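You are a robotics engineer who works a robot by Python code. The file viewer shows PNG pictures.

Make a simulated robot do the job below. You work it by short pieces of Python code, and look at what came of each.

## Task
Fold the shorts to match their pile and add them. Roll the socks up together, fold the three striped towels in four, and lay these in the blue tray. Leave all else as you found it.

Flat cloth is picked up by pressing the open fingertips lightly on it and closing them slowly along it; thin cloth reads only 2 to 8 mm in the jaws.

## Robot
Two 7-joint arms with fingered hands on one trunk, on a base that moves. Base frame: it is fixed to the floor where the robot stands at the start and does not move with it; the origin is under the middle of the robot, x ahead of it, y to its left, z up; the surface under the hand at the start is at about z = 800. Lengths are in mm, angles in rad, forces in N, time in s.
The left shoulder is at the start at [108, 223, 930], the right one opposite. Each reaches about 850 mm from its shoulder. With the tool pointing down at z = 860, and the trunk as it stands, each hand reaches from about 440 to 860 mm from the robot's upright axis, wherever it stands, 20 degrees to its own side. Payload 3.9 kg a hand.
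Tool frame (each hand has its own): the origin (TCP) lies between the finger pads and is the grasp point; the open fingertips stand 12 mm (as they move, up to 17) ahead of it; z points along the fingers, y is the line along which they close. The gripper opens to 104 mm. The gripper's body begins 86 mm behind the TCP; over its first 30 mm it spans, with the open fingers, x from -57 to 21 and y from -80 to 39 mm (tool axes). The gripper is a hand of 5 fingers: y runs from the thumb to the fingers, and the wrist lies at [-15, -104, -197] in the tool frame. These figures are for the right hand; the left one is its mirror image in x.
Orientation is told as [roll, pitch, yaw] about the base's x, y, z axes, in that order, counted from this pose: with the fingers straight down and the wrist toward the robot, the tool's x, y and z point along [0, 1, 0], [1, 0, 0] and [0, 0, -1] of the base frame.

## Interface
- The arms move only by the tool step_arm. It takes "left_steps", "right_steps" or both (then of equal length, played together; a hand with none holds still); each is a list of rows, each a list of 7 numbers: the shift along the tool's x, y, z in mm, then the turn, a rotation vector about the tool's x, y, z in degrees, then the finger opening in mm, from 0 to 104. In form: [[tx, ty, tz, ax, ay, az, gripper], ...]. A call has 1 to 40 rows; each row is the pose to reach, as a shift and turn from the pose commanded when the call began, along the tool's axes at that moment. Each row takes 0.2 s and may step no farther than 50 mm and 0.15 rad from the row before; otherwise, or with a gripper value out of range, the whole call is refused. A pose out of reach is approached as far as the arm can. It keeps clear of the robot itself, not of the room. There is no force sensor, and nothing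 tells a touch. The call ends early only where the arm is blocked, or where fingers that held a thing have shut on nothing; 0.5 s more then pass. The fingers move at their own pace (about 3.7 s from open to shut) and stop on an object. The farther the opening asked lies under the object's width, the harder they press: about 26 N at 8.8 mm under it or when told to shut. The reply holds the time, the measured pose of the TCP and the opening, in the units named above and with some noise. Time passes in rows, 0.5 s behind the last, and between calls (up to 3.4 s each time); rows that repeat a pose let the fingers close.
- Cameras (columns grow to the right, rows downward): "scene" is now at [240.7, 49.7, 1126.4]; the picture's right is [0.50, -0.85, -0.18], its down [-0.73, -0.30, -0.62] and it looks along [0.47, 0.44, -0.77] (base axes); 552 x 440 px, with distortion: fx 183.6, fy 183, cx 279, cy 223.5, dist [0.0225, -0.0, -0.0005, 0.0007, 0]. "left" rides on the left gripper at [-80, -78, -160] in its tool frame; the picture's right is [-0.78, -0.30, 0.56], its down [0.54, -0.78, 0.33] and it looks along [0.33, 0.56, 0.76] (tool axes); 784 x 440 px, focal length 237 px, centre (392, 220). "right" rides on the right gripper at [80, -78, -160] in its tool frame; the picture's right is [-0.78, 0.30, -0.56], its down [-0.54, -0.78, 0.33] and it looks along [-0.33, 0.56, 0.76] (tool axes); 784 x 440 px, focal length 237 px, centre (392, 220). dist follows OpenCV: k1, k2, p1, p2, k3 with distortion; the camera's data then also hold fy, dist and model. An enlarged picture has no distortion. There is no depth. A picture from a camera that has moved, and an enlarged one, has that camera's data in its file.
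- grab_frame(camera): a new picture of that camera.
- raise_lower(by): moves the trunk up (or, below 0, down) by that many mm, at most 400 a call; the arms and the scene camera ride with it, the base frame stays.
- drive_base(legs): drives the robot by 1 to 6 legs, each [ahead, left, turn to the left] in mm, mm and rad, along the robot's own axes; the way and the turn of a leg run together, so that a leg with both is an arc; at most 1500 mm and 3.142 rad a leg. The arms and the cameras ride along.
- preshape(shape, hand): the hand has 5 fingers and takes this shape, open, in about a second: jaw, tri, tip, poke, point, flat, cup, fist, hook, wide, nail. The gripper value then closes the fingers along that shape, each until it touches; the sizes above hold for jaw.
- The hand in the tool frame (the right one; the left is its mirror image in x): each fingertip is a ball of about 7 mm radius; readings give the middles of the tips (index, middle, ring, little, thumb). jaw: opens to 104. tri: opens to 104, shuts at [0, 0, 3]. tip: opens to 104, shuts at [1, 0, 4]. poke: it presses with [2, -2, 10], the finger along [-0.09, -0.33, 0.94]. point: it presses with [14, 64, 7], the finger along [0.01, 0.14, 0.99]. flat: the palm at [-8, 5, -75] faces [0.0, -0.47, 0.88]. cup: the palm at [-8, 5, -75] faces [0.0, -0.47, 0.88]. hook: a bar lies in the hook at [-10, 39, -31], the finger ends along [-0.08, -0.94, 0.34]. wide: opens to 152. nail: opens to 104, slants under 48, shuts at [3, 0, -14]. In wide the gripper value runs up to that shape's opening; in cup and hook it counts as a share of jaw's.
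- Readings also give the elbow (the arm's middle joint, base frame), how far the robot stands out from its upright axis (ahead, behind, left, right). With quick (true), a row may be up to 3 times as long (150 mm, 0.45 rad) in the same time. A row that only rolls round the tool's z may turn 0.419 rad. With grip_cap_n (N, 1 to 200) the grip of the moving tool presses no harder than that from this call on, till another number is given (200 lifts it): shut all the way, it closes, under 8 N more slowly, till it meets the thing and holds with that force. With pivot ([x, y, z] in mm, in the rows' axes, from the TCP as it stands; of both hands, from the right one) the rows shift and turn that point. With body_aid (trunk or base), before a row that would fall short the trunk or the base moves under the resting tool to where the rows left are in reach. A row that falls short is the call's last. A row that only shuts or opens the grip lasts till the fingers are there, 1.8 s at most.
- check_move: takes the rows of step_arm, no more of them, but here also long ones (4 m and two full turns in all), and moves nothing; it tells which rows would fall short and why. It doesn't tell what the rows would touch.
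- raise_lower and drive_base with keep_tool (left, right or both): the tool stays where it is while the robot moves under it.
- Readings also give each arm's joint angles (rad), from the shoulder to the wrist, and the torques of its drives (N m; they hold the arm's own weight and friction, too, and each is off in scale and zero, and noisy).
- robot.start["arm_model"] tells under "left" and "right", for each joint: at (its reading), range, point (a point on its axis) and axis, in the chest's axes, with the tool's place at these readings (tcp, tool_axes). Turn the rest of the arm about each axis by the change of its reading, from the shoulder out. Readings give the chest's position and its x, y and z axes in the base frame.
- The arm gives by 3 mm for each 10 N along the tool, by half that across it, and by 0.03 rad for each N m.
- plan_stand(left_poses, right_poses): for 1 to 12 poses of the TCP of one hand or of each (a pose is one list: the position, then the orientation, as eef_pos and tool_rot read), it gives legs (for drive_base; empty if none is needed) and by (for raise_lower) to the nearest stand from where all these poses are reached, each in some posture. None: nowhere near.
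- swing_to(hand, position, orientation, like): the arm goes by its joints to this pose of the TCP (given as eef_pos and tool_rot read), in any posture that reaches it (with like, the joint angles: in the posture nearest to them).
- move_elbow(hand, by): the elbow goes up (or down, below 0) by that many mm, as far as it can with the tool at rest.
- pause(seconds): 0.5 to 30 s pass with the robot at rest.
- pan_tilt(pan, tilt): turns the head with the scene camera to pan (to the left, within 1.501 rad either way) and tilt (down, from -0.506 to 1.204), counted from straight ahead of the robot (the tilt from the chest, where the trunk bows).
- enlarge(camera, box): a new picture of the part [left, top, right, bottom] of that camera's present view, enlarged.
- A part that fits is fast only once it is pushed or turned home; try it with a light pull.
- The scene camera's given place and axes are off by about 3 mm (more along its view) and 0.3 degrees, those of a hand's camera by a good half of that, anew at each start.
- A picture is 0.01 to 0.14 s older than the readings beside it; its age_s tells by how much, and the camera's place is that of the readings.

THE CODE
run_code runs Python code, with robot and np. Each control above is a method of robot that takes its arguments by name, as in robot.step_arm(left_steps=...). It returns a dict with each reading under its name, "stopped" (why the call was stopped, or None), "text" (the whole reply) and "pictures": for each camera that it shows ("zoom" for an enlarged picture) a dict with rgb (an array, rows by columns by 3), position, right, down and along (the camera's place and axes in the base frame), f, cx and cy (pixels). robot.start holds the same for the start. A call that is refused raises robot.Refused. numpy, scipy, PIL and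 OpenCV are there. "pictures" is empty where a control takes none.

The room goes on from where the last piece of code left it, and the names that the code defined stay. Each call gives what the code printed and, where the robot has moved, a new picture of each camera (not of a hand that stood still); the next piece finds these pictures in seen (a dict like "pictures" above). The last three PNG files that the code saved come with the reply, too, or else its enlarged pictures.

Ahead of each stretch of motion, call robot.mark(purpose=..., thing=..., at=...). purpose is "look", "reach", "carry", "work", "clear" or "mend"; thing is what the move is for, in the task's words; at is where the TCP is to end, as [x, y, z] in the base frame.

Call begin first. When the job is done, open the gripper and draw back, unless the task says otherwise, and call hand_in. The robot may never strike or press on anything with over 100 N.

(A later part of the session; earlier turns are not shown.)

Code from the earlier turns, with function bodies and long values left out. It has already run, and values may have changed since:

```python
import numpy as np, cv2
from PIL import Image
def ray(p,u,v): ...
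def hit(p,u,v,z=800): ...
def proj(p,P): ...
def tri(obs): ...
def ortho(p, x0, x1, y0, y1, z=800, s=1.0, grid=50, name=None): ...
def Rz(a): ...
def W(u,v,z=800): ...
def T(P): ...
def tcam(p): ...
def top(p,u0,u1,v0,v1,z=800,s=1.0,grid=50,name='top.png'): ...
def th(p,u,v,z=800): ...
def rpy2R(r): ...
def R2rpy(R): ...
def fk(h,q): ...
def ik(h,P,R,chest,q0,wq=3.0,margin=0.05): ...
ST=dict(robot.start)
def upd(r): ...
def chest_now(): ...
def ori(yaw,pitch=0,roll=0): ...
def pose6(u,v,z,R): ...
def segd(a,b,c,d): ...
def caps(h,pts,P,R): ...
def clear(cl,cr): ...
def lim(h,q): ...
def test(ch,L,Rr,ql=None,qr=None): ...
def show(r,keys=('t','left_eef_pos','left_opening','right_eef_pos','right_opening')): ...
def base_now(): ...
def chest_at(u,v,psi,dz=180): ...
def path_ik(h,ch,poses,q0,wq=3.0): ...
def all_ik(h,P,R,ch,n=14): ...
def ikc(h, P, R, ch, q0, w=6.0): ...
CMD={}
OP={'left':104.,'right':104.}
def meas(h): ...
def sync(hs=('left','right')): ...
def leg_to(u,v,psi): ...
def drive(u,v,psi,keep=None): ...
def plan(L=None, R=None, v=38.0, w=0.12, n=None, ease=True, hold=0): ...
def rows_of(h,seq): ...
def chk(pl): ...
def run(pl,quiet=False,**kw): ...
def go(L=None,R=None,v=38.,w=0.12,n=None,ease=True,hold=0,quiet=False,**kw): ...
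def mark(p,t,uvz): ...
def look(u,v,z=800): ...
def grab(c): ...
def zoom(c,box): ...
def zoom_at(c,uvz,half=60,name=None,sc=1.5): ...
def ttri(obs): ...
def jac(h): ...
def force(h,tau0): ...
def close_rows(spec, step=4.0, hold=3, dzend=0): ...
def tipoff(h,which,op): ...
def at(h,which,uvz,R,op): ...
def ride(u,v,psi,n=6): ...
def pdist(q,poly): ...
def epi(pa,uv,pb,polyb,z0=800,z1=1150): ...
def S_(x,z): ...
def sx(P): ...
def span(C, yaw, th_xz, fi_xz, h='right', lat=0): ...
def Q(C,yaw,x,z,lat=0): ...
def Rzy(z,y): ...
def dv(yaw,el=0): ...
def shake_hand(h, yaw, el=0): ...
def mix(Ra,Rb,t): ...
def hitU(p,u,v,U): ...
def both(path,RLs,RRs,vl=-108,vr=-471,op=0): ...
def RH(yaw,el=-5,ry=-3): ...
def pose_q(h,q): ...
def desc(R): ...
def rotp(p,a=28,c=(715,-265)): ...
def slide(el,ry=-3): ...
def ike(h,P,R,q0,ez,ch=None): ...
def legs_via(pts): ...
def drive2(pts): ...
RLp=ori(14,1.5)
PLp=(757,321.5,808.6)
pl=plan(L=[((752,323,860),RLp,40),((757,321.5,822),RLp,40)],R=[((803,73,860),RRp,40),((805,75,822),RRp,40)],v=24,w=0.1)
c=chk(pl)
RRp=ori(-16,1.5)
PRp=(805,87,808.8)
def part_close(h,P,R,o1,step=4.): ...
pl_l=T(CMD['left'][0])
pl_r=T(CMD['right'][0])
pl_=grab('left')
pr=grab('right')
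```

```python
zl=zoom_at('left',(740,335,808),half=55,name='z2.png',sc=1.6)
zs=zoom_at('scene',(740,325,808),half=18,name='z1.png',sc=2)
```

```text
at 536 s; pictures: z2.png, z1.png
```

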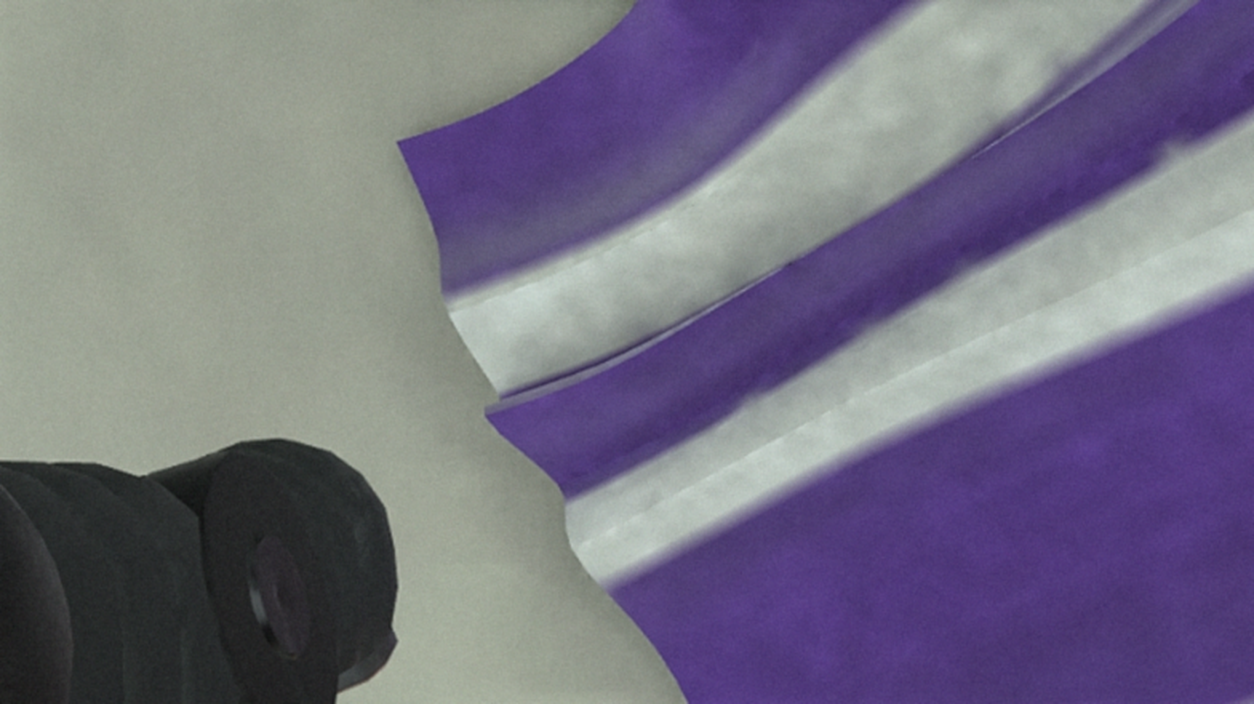

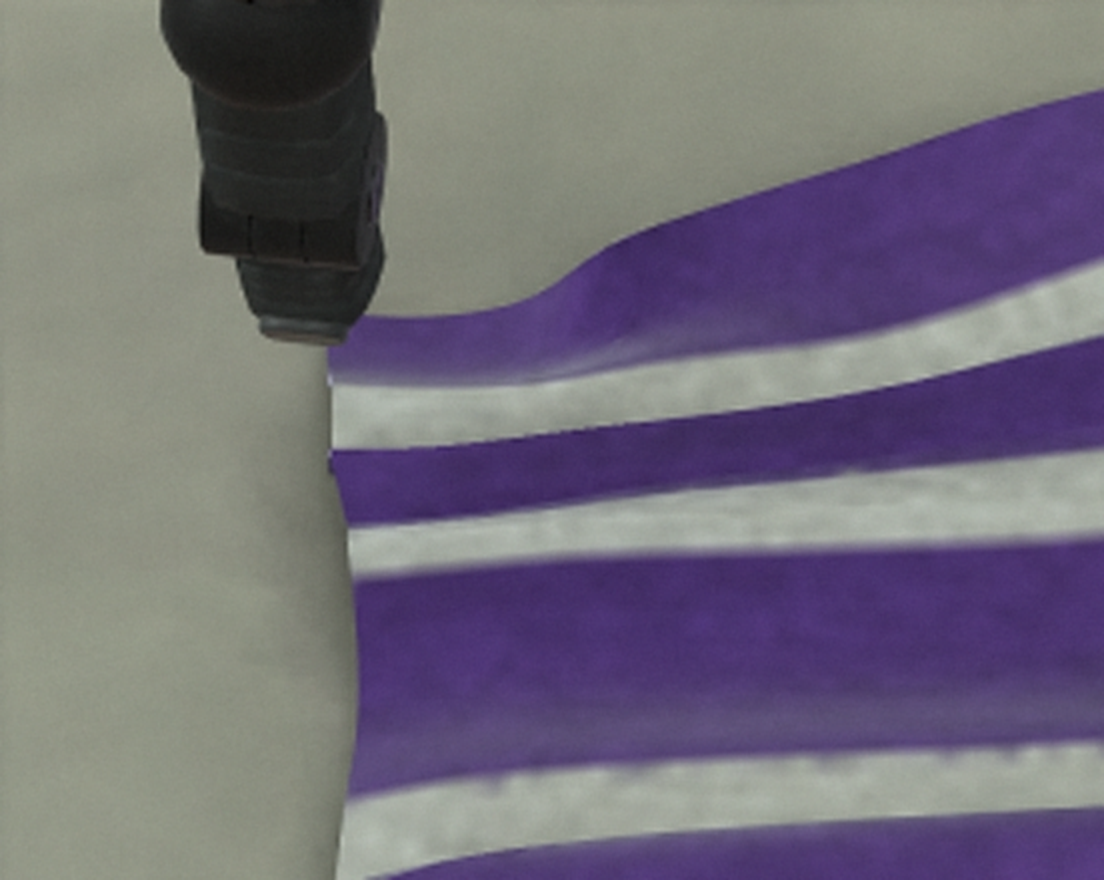

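```python
for nm,a,b in (('corner',(328,315),(397,142)),('s1far',(331,385),(448,305)),('crest2',(331,455),(486,410)),('s2far',(349,529),(566,500)),('s2near',(355,580),(608,590))):
    print(nm,ttri([(zs,a[0]/2,a[1]/2),(zl,b[0]/1.6,b[1]/1.6)]))
```

```text
corner (array([773.8, 362.3, 790.8]), array([0.8, 0.8]))
s1far (array([751.7, 355. , 804.2]), array([1.2, 1.2]))
crest2 (array([740.8, 352.9, 804.5]), array([0.9, 0.9]))
s2far (array([731.7, 348.7, 801.7]), array([1.2, 1.2]))
s2near (array([722.8, 345.9, 803.7]), array([1.2, 1.2]))
at 536 s; pictures: none, as the robot has not moved
```

```python
RRp=ori(27,1.4); PRp=(813.3,114.5,809.2)
mark('reach','purple striped towel',PRp)
go(L=[((700,400,930),ori(-20,10),36),((680,430,965),ori(-40,18),30)],R=[((811,111,842),ori(22,1.4),44),((813.3,114.5,820),RRp,44)],v=20,w=0.1,quiet=True)
go(R=[(PRp,RRp,44)],v=6,ease=False)
z0=zoom_at('right',PRp,half=110,name='z1.png',sc=1.2)
run({'right':[(W(*PRp),RRp,o) for o in (40,36,32,28,24)]},grip_cap_n=14)
z1=zoom_at('right',PRp,half=110,name='z2.png',sc=1.2)
```

```text
t=540.3 | L [679.6 430.4 964.4] op 30.4 | R [813.  115.6 813. ] op 44.5
    right meas-cmd [-0.3  1.1  3.8] rot [-0.2 -0.2  0.2] q [1.669, 0.415, -2.056, 1.367, 1.166, -0.562, 0.826] elbow [ 541.7 -154.  1139. ]
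t=542.9 | L [679.9 430.5 964.5] op 30.4 | R [813.8 116.2 812. ] op 22.1
    right meas-cmd [0.5 1.7 2.8] rot [ 0.4 -0.1  0.2] q [1.663, 0.421, -2.053, 1.367, 1.164, -0.552, 0.826] elbow [ 541.2 -154.8 1137. ]
at 543 s; pictures: scene, right, left, z1.png, z2.png
```

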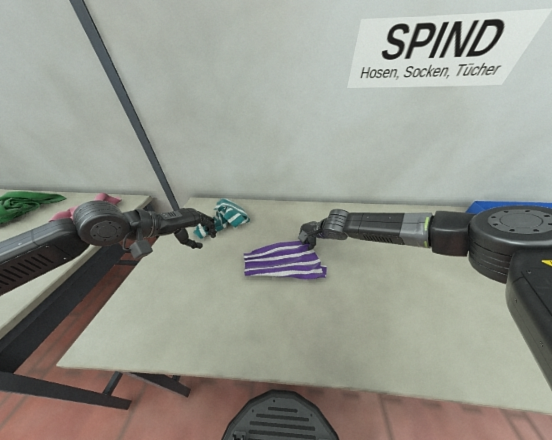

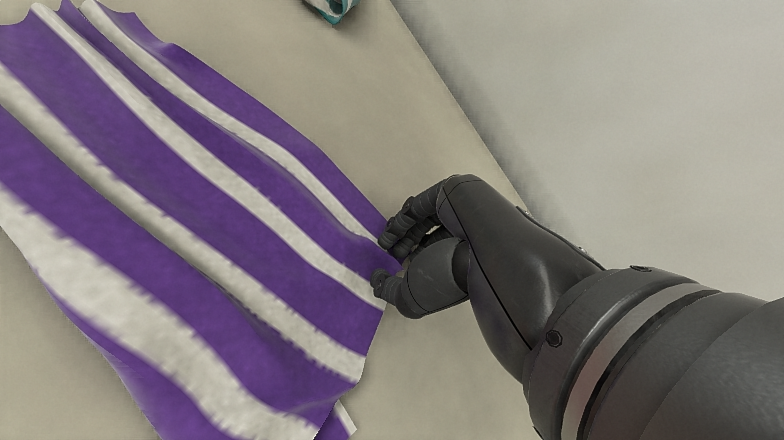

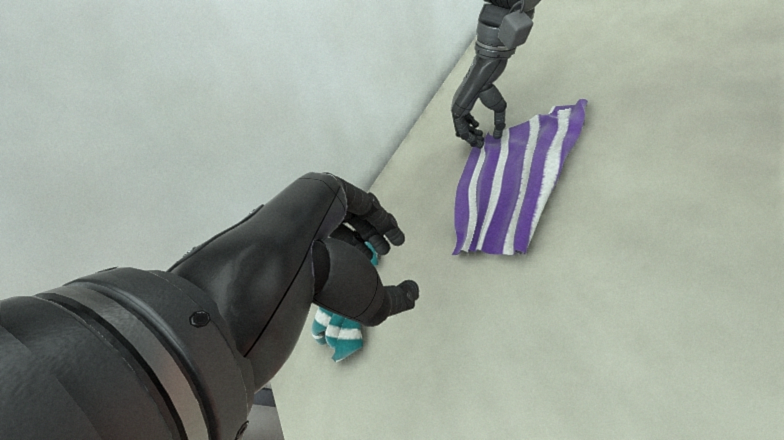

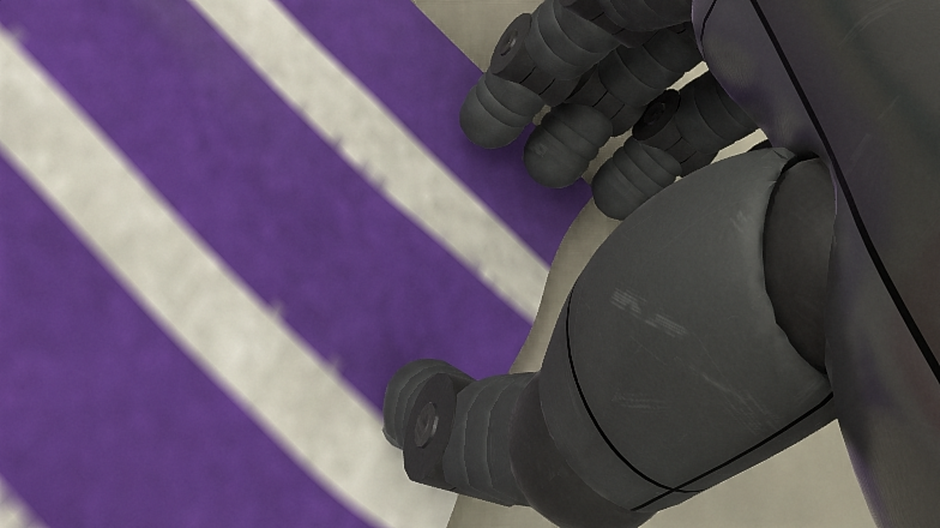

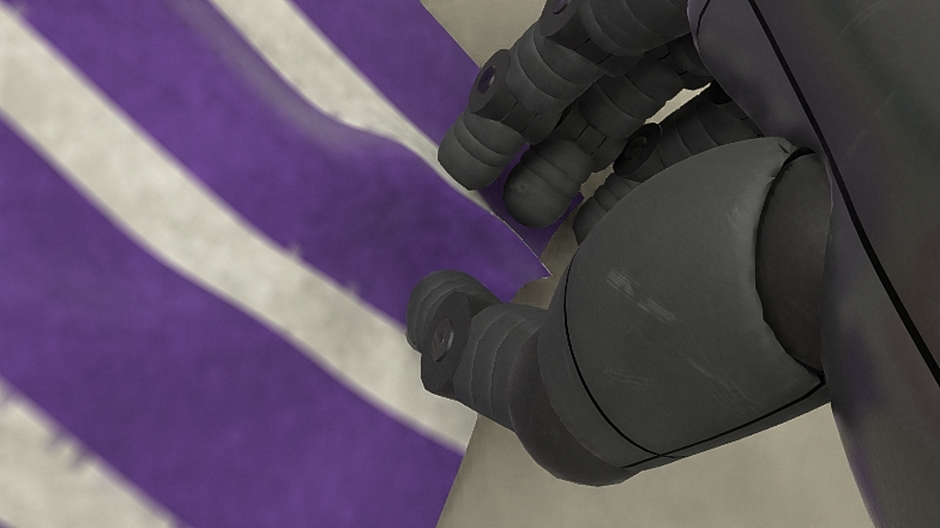

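```python
run(close_rows({'right':(PRp,PRp,RRp)},step=4,hold=2),grip_cap_n=14)
print(ST['right_fingertips'])
z1=zoom_at('right',PRp,half=100,name='z1.png',sc=1.2)
zr=zoom('right',[0,0,200,112]); Image.fromarray(zr['rgb']).resize((1254,704),Image.LANCZOS).save('z2.png')
zl=zoom_at('left',(740,330,808),half=45,name='z3.png',sc=1.6)
```

```text
t=545.6 | L [680.  430.3 964.4] op 30.4 | R [814.1 116.  811.3] op 7.3
    right meas-cmd [0.8 1.5 2.1] rot [ 0.5 -0.1  0.2] q [1.662, 0.421, -2.053, 1.367, 1.159, -0.55, 0.829] elbow [ 541.2 -154.8 1137. ]
[[6.4, 10.3, 3.0], [-10.8, 10.0, 3.1], [-26.9, 6.3, 0.5], [-43.8, 7.7, -11.8], [2.2, -3.9, 1.5]]
at 546 s; pictures: scene, right, z1.png, z2.png, z3.png
```

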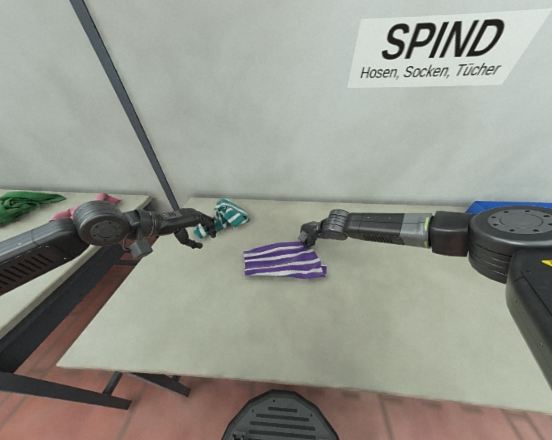

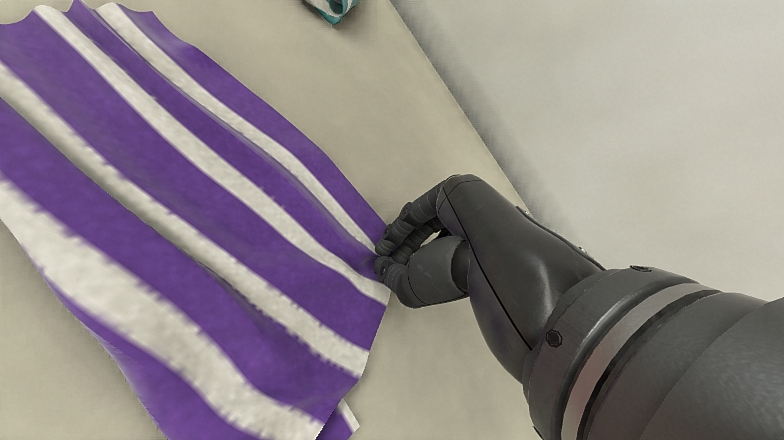

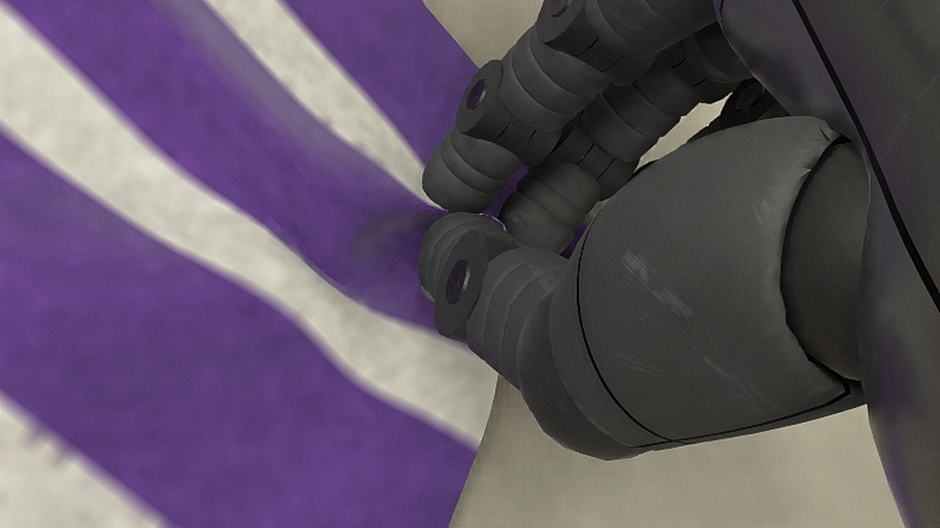

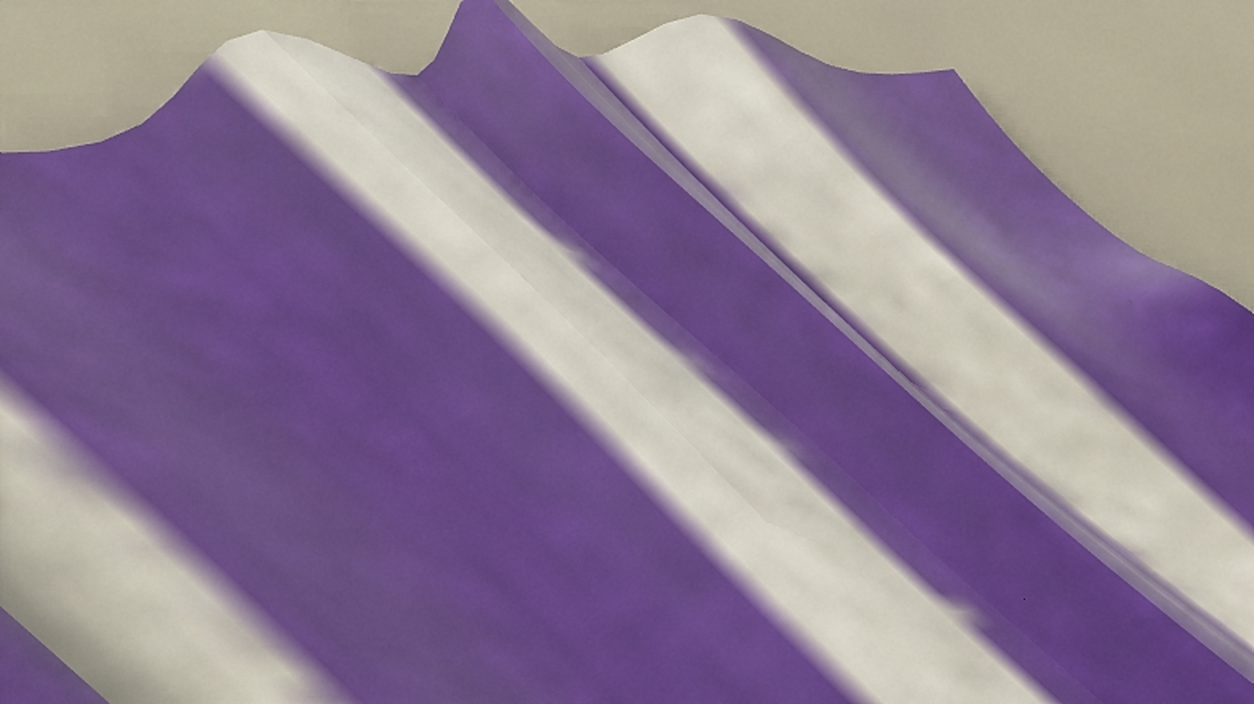

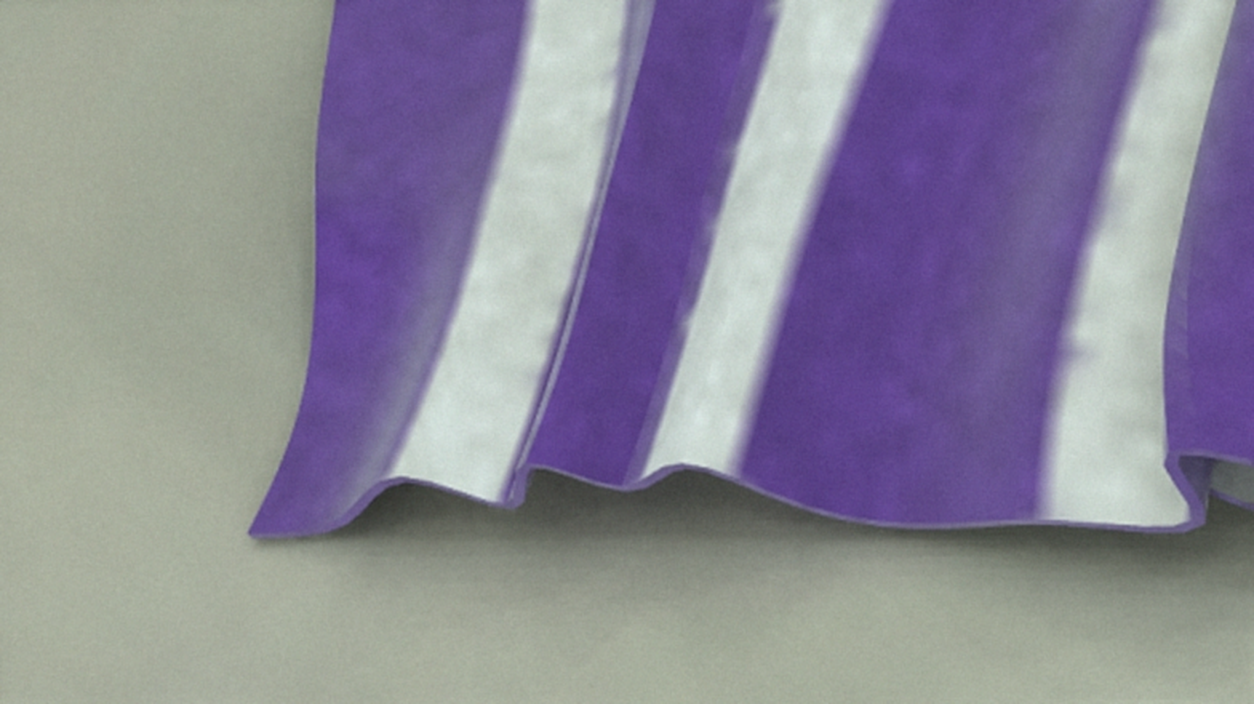

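```python
for nm,a,b in (('corner',(250,535),(955,70)),('crest1',(402,480),(705,15)),('val1',(510,503),(585,57)),('val2',(628,488),(412,75)),('crest3',(685,467),(265,32)),('s2near',(740,477),(210,62))):
    print(nm,ttri([(zl,a[0]/1.6,a[1]/1.6),(zr,b[0]/1.6,b[1]/1.6)]))
print(T(zl['position']))
for uv in [(700,520),(700,560),(440,520)]: print(th(zl,uv[0]/1.6,uv[1]/1.6,801))
```

```text
corner (array([777.7, 360.6, 803.2]), array([0.5, 0.5]))
crest1 (array([755.8, 352. , 812.4]), array([0.7, 0.7]))
val1 (array([745.4, 349.6, 808.6]), array([1., 1.]))
val2 (array([732.9, 344.5, 809.4]), array([0.9, 0.9]))
crest3 (array([725.2, 342.2, 813.7]), array([0.9, 0.9]))
s2near (array([720.9, 340.9, 811.6]), array([1.2, 1.2]))
[ 534.8  448.6 1093.4]
[728.2 342.5 801. ]
[726.1 346.7 801. ]
[756.8 351.2 801. ]
at 546 s; pictures: none, as the robot has not moved
```

```python
RLp=ori(16,1.3); PLp=(753,331.5,811.6)
mark('reach','purple striped towel',PLp)
go(L=[((735,355,880),ori(5,4),34),((752,332,828),RLp,34)],v=24,w=0.12,quiet=True)
go(L=[(PLp,RLp,34)],v=6,ease=False)
z0=zoom_at('left',PLp,half=100,name='z1.png',sc=1.2)
run(close_rows({'left':(PLp,PLp,RLp)},step=4,hold=2),grip_cap_n=14)
print(ST['left_fingertips'])
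z1=zoom_at('left',PLp,half=100,name='z2.png',sc=1.2)
```

```text
t=549.4 | L [752.5 331.7 813.3] op 33.8 | R [813.8 115.6 811.6] op 5.2
    left meas-cmd [-0.5  0.2  1.7] rot [ 0. -0. -0.] q [1.094, 0.569, -1.243, 1.719, 0.475, -1.48, 1.332] elbow [475.7 569.1 995. ]
t=552.0 | L [752.5 331.7 812.1] op 9.0 | R [814.  115.8 811.6] op 5.2
    left meas-cmd [-0.5  0.2  0.5] rot [ 0.  -0.  -0.1] q [1.093, 0.569, -1.244, 1.719, 0.473, -1.478, 1.332] elbow [475.7 569.1 995. ]
[[-6.4, 11.1, 2.5], [11.0, 8.8, 2.2], [28.0, 7.2, 0.5], [43.1, 9.3, -12.5], [-2.2, -4.5, -0.8]]
at 552 s; pictures: scene, left, z1.png, z2.png
```

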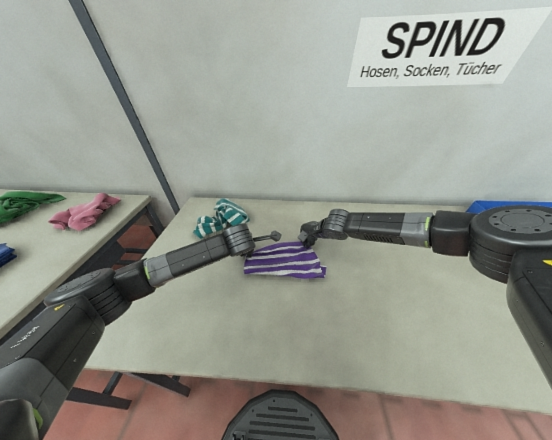

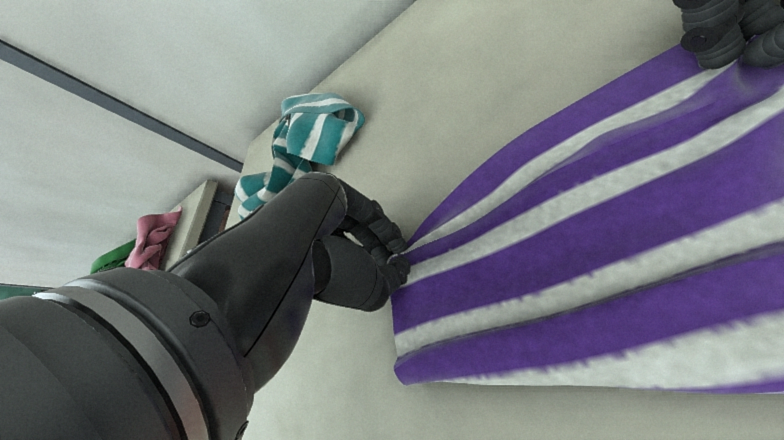

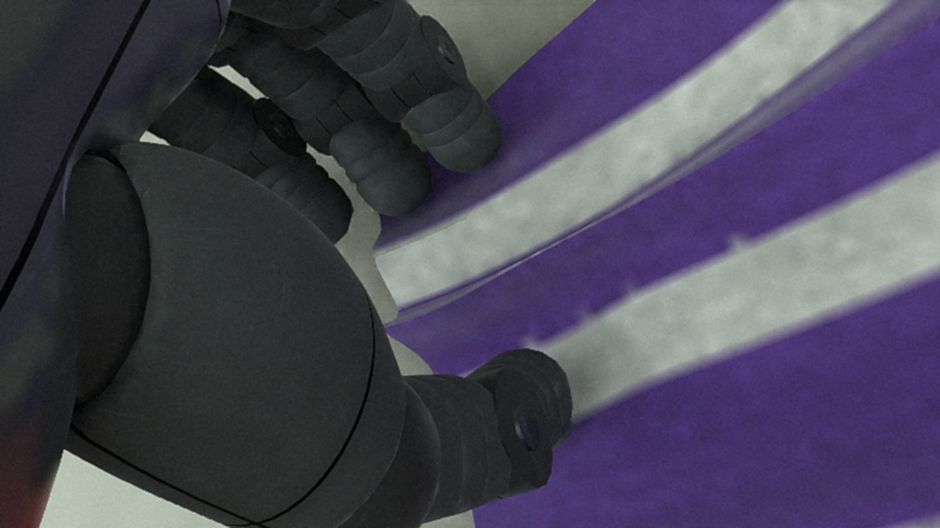

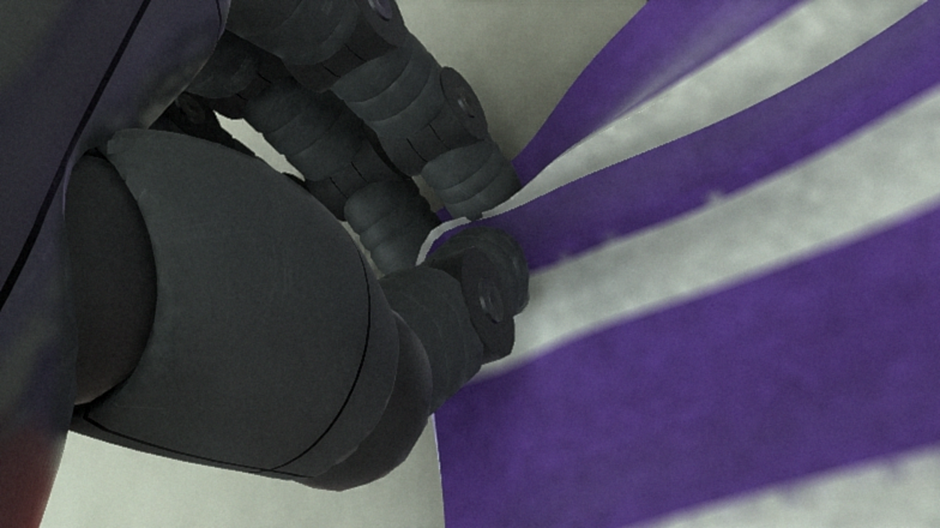

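```python
mark('work','purple striped towel',(810,330,1085))
pl=plan(L=[((753,332,860),ori(14,2),0),((770,332,970),ori(6,6),0),((810,330,1080),ori(0,12),0)],R=[((810,112,860),ori(24,2),0),((800,99,970),ori(12,6),0),((810,93,1090),ori(6,12),0)],v=24,w=0.1)
c=chk(pl)
if 'short' not in c['text']: run(pl)
zs=zoom_at('scene',(810,212,960),half=90,name='z1.png',sc=2)
```

```text
CHECK: every row is in reach
left fingertips at the last pose, as now bent (base frame): [[632.0, 617.0, 1079.0], [623.0, 632.0, 1080.0], [615.0, 646.0, 1081.0], [608.0, 660.0, 1093.0], [616.0, 615.0, 1079.0]]
right fingertips at the last pose, as now bent (base frame): [[716.0, 409.0, 1086.0], [724.0, 394.0, 1087.0], [728.0, 377.0, 1089.0], [734.0, 363.0, 1101.0], [706.0, 399.0, 1086.0]]
t=555.6 | L [ 810.3  329.4 1080.3] op 6.7 | R [ 809.6   92.5 1087.7] op 4.8
    left meas-cmd [ 0.3 -0.6  0.3] rot [-0.   0.   0.2] q [1.517, 0.557, -1.028, 1.663, 0.784, -1.546, 0.88] elbow [ 514.   567.1 1114. ]
    right meas-cmd [-0.4 -0.5 -2.3] rot [-0.2 -0.2 -0.1] q [2.149, 0.525, -1.902, 1.634, 1.227, -1.042, 1.173] elbow [ 493.6 -185.8 1276. ]
at 557 s; pictures: scene, right, left, z1.png
```

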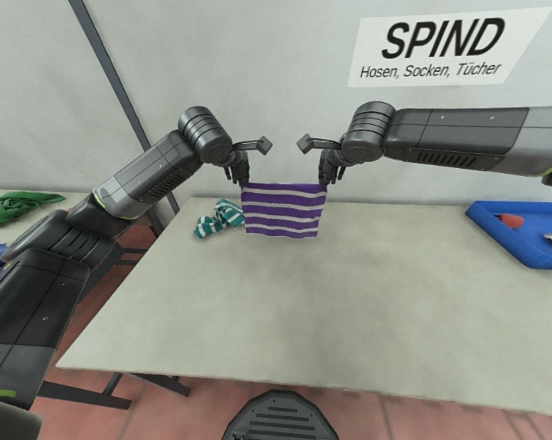

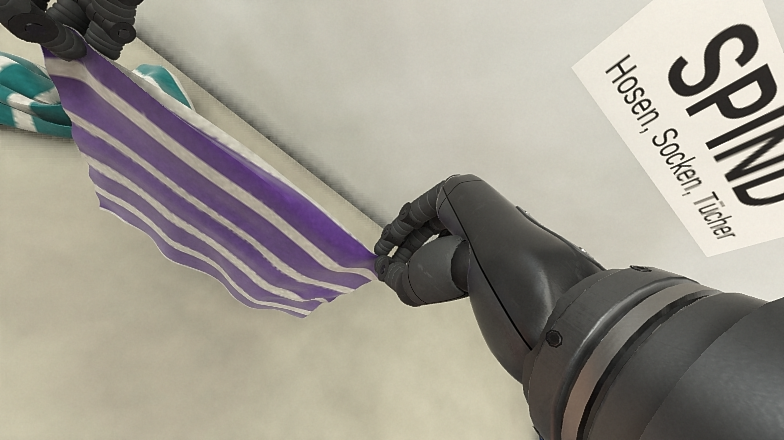

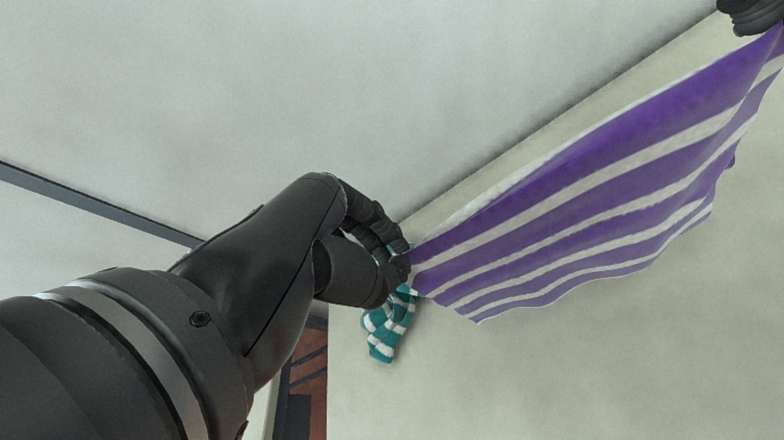

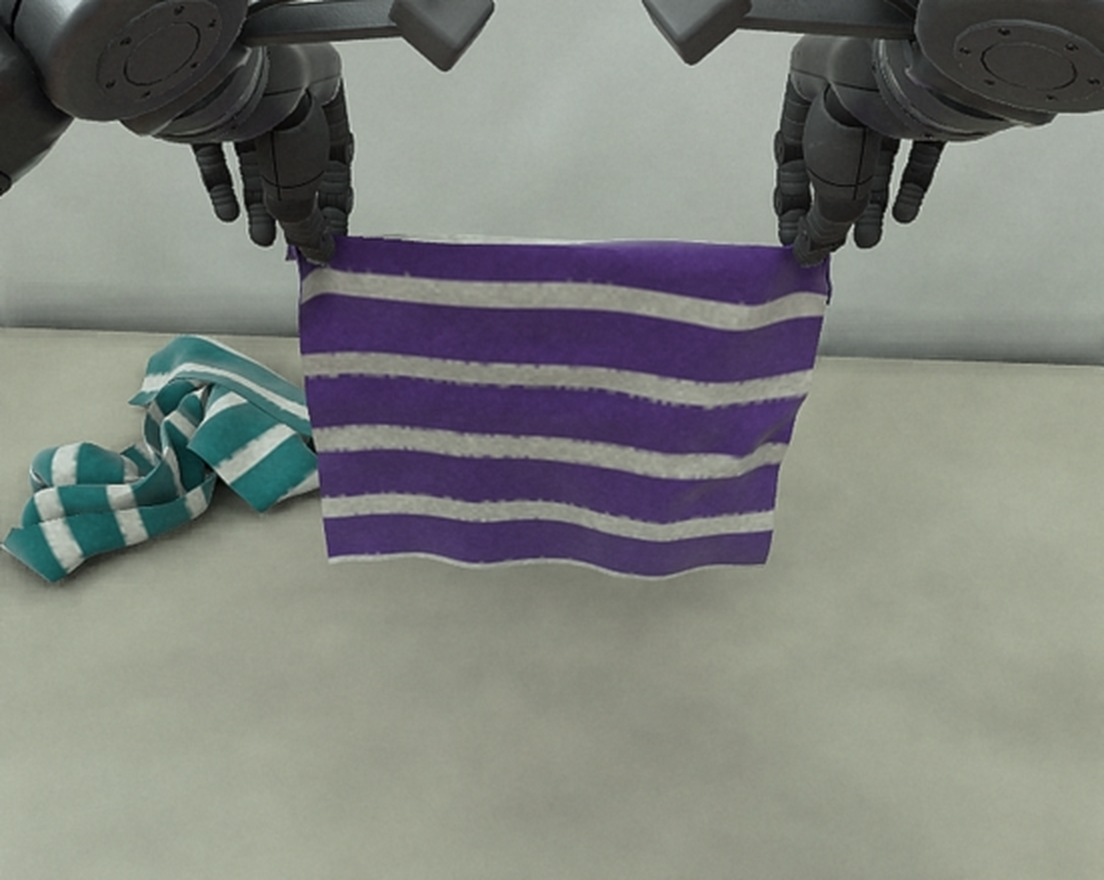

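```python
for nm,uv in dict(bl=(329,563),bm=(540,562),br=(765,565),tl=(298,250),tr=(830,262)).items(): print(nm,hitU(zs,uv[0]/2,uv[1]/2,810))
mark('work','purple striped towel',(675,325,895))
pathL=[(850,1040),(805,1008),(765,980),(715,935),(675,895)]; pit=[13,10,7,3,0]
pl=plan(L=[((u,325,z-2),ori(0,p),0) for (u,z),p in zip(pathL,pit)],R=[((u,87,z+5),ori(4,p),0) for (u,z),p in zip(pathL,pit)],v=20,w=0.1)
c=chk(pl)
if 'short' not in c['text']: run(pl)
zs=zoom_at('scene',(730,205,830),half=80,name='z1.png',sc=1.6)
pr=grab('right'); pl_=grab('left')
top(pl_,620,900,0,400,z=802,s=2,grid=50,name='topl.png'); top(pr,620,900,0,400,z=802,s=2,grid=50,name='topr.png')
```

```text
bl [810.  353.9 857.9]
bm [810.  221.4 867.3]
br [810.   85.2 873.6]
tl [ 810.   342.  1077.9]
tr [ 810.    80.7 1080.4]
CHECK: every row is in reach
left fingertips at the last pose, as now bent (base frame): [[509.0, 559.0, 889.0], [500.0, 574.0, 890.0], [491.0, 588.0, 893.0], [486.0, 603.0, 905.0], [494.0, 558.0, 893.0]]
right fingertips at the last pose, as now bent (base frame): [[593.0, 351.0, 894.0], [600.0, 334.0, 896.0], [605.0, 319.0, 898.0], [613.0, 305.0, 910.0], [585.0, 340.0, 897.0]]
t=561.5 | L [675.2 324.4 892.8] op 6.7 | R [675.1  86.4 897.9] op 4.8
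    left meas-cmd [ 0.2 -0.6 -0.2] rot [-0.2 -0.2  0.1] q [1.15, 0.733, -1.154, 2.101, 0.682, -1.573, 1.176] elbow [ 457.6  613.6 1025. ]
    right meas-cmd [ 0.1 -0.6 -2.1] rot [ 0.1 -0.3  0. ] q [1.925, 0.607, -2.049, 2.08, 0.922, -1.133, 1.639] elbow [ 505.9 -210.5 1208. ]
at 562 s; pictures: scene, right, left, z1.png, topl.png, topr.png
```

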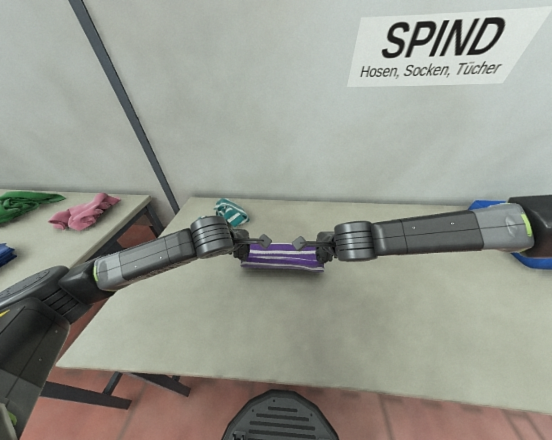

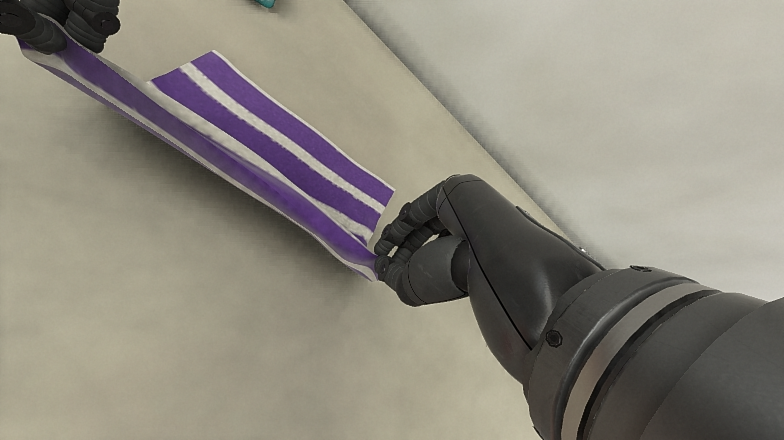

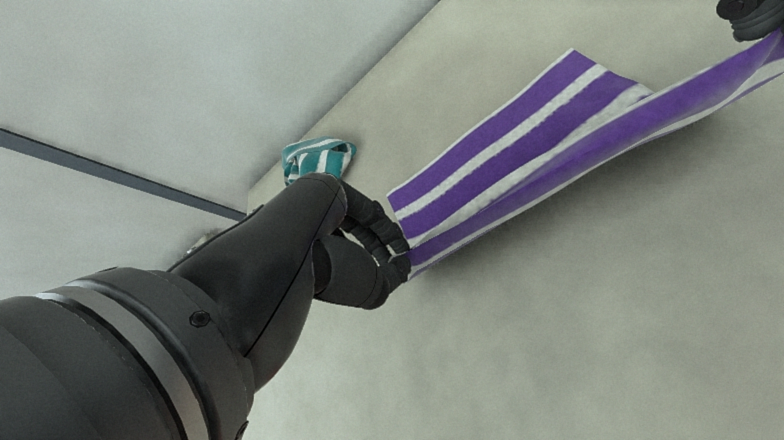

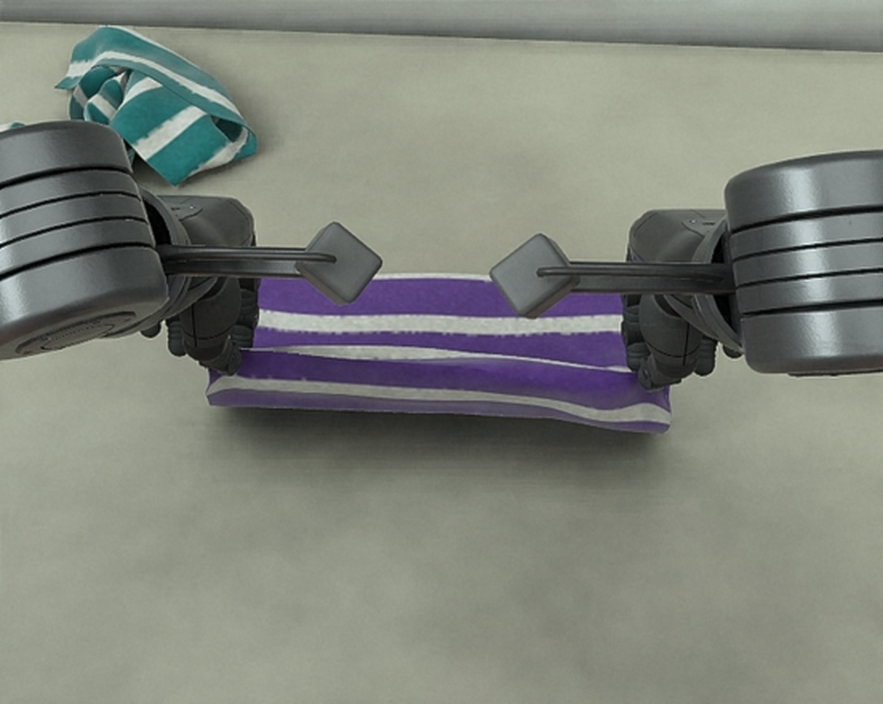

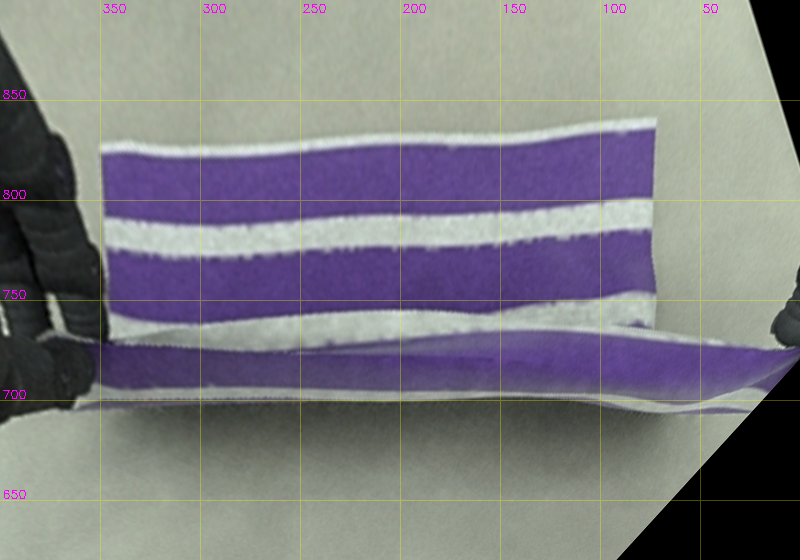

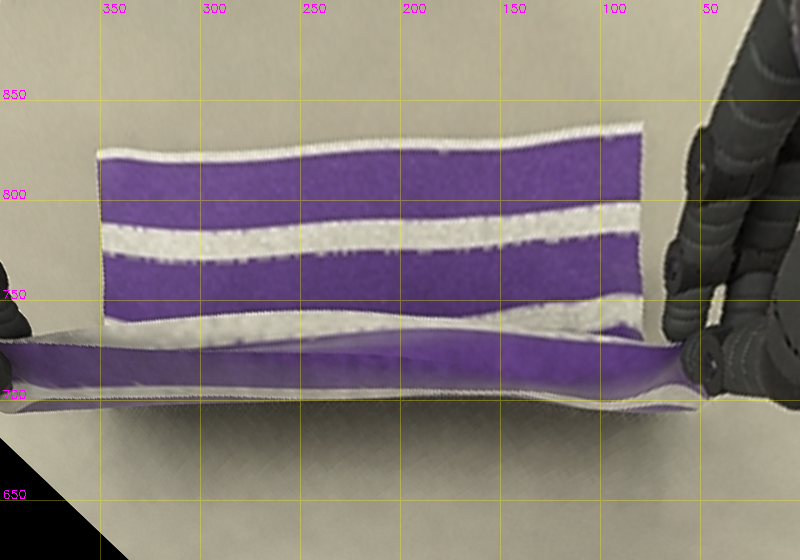

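```python
mark('work','purple striped towel',(775,330,813))
RLq=ori(2.5,1.3); RRq=ori(4,1.3)
Lw=[((728,327,878),ori(1,0),0),((768,329,852),ori(2,1),0),((783,330,836),RLq,0),((778,330,821),RLq,0),((774,330,815),RLq,0)]
Rw=[((738,89,884),ori(4,0),0),((785,91,856),ori(4,1),0),((803,92,838),RRq,0),((799,92,823),RRq,0),((795,92,817),RRq,0)]
pl=plan(L=Lw,R=Rw,v=12,w=0.1)
c=chk(pl)
if 'short' not in c['text']: run(pl)
zs=zoom_at('scene',(770,210,810),half=60,name='z1.png',sc=2)
zr=zoom_at('right',(800,110,810),half=140,name='z2.png',sc=1.4); zl=zoom_at('left',(780,310,810),half=140,name='z3.png',sc=1.4)
```

```text
CHECK: every row is in reach
left fingertips at the last pose, as now bent (base frame): [[599.0, 603.0, 811.0], [588.0, 618.0, 812.0], [579.0, 631.0, 815.0], [573.0, 646.0, 827.0], [583.0, 601.0, 814.0]]
right fingertips at the last pose, as now bent (base frame): [[702.0, 402.0, 811.0], [708.0, 385.0, 813.0], [714.0, 370.0, 815.0], [722.0, 356.0, 827.0], [694.0, 393.0, 814.0]]
t=565.6 | L [773.7 328.9 815.4] op 6.7 | R [795.   91.7 816.3] op 5.0
    left meas-cmd [-0.3 -1.1  0.4] rot [-0.2 -0.   0. ] q [1.094, 0.593, -1.206, 1.653, 0.56, -1.285, 1.061] elbow [473.1 575.7 999. ]
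    right meas-cmd [-0.  -0.3 -0.7] rot [0.1 0.  0.1] q [1.707, 0.431, -2.08, 1.532, 0.894, -0.853, 1.45] elbow [ 539.7 -158.6 1150. ]
at 566 s; pictures: scene, right, left, z1.png, z2.png, z3.png
```

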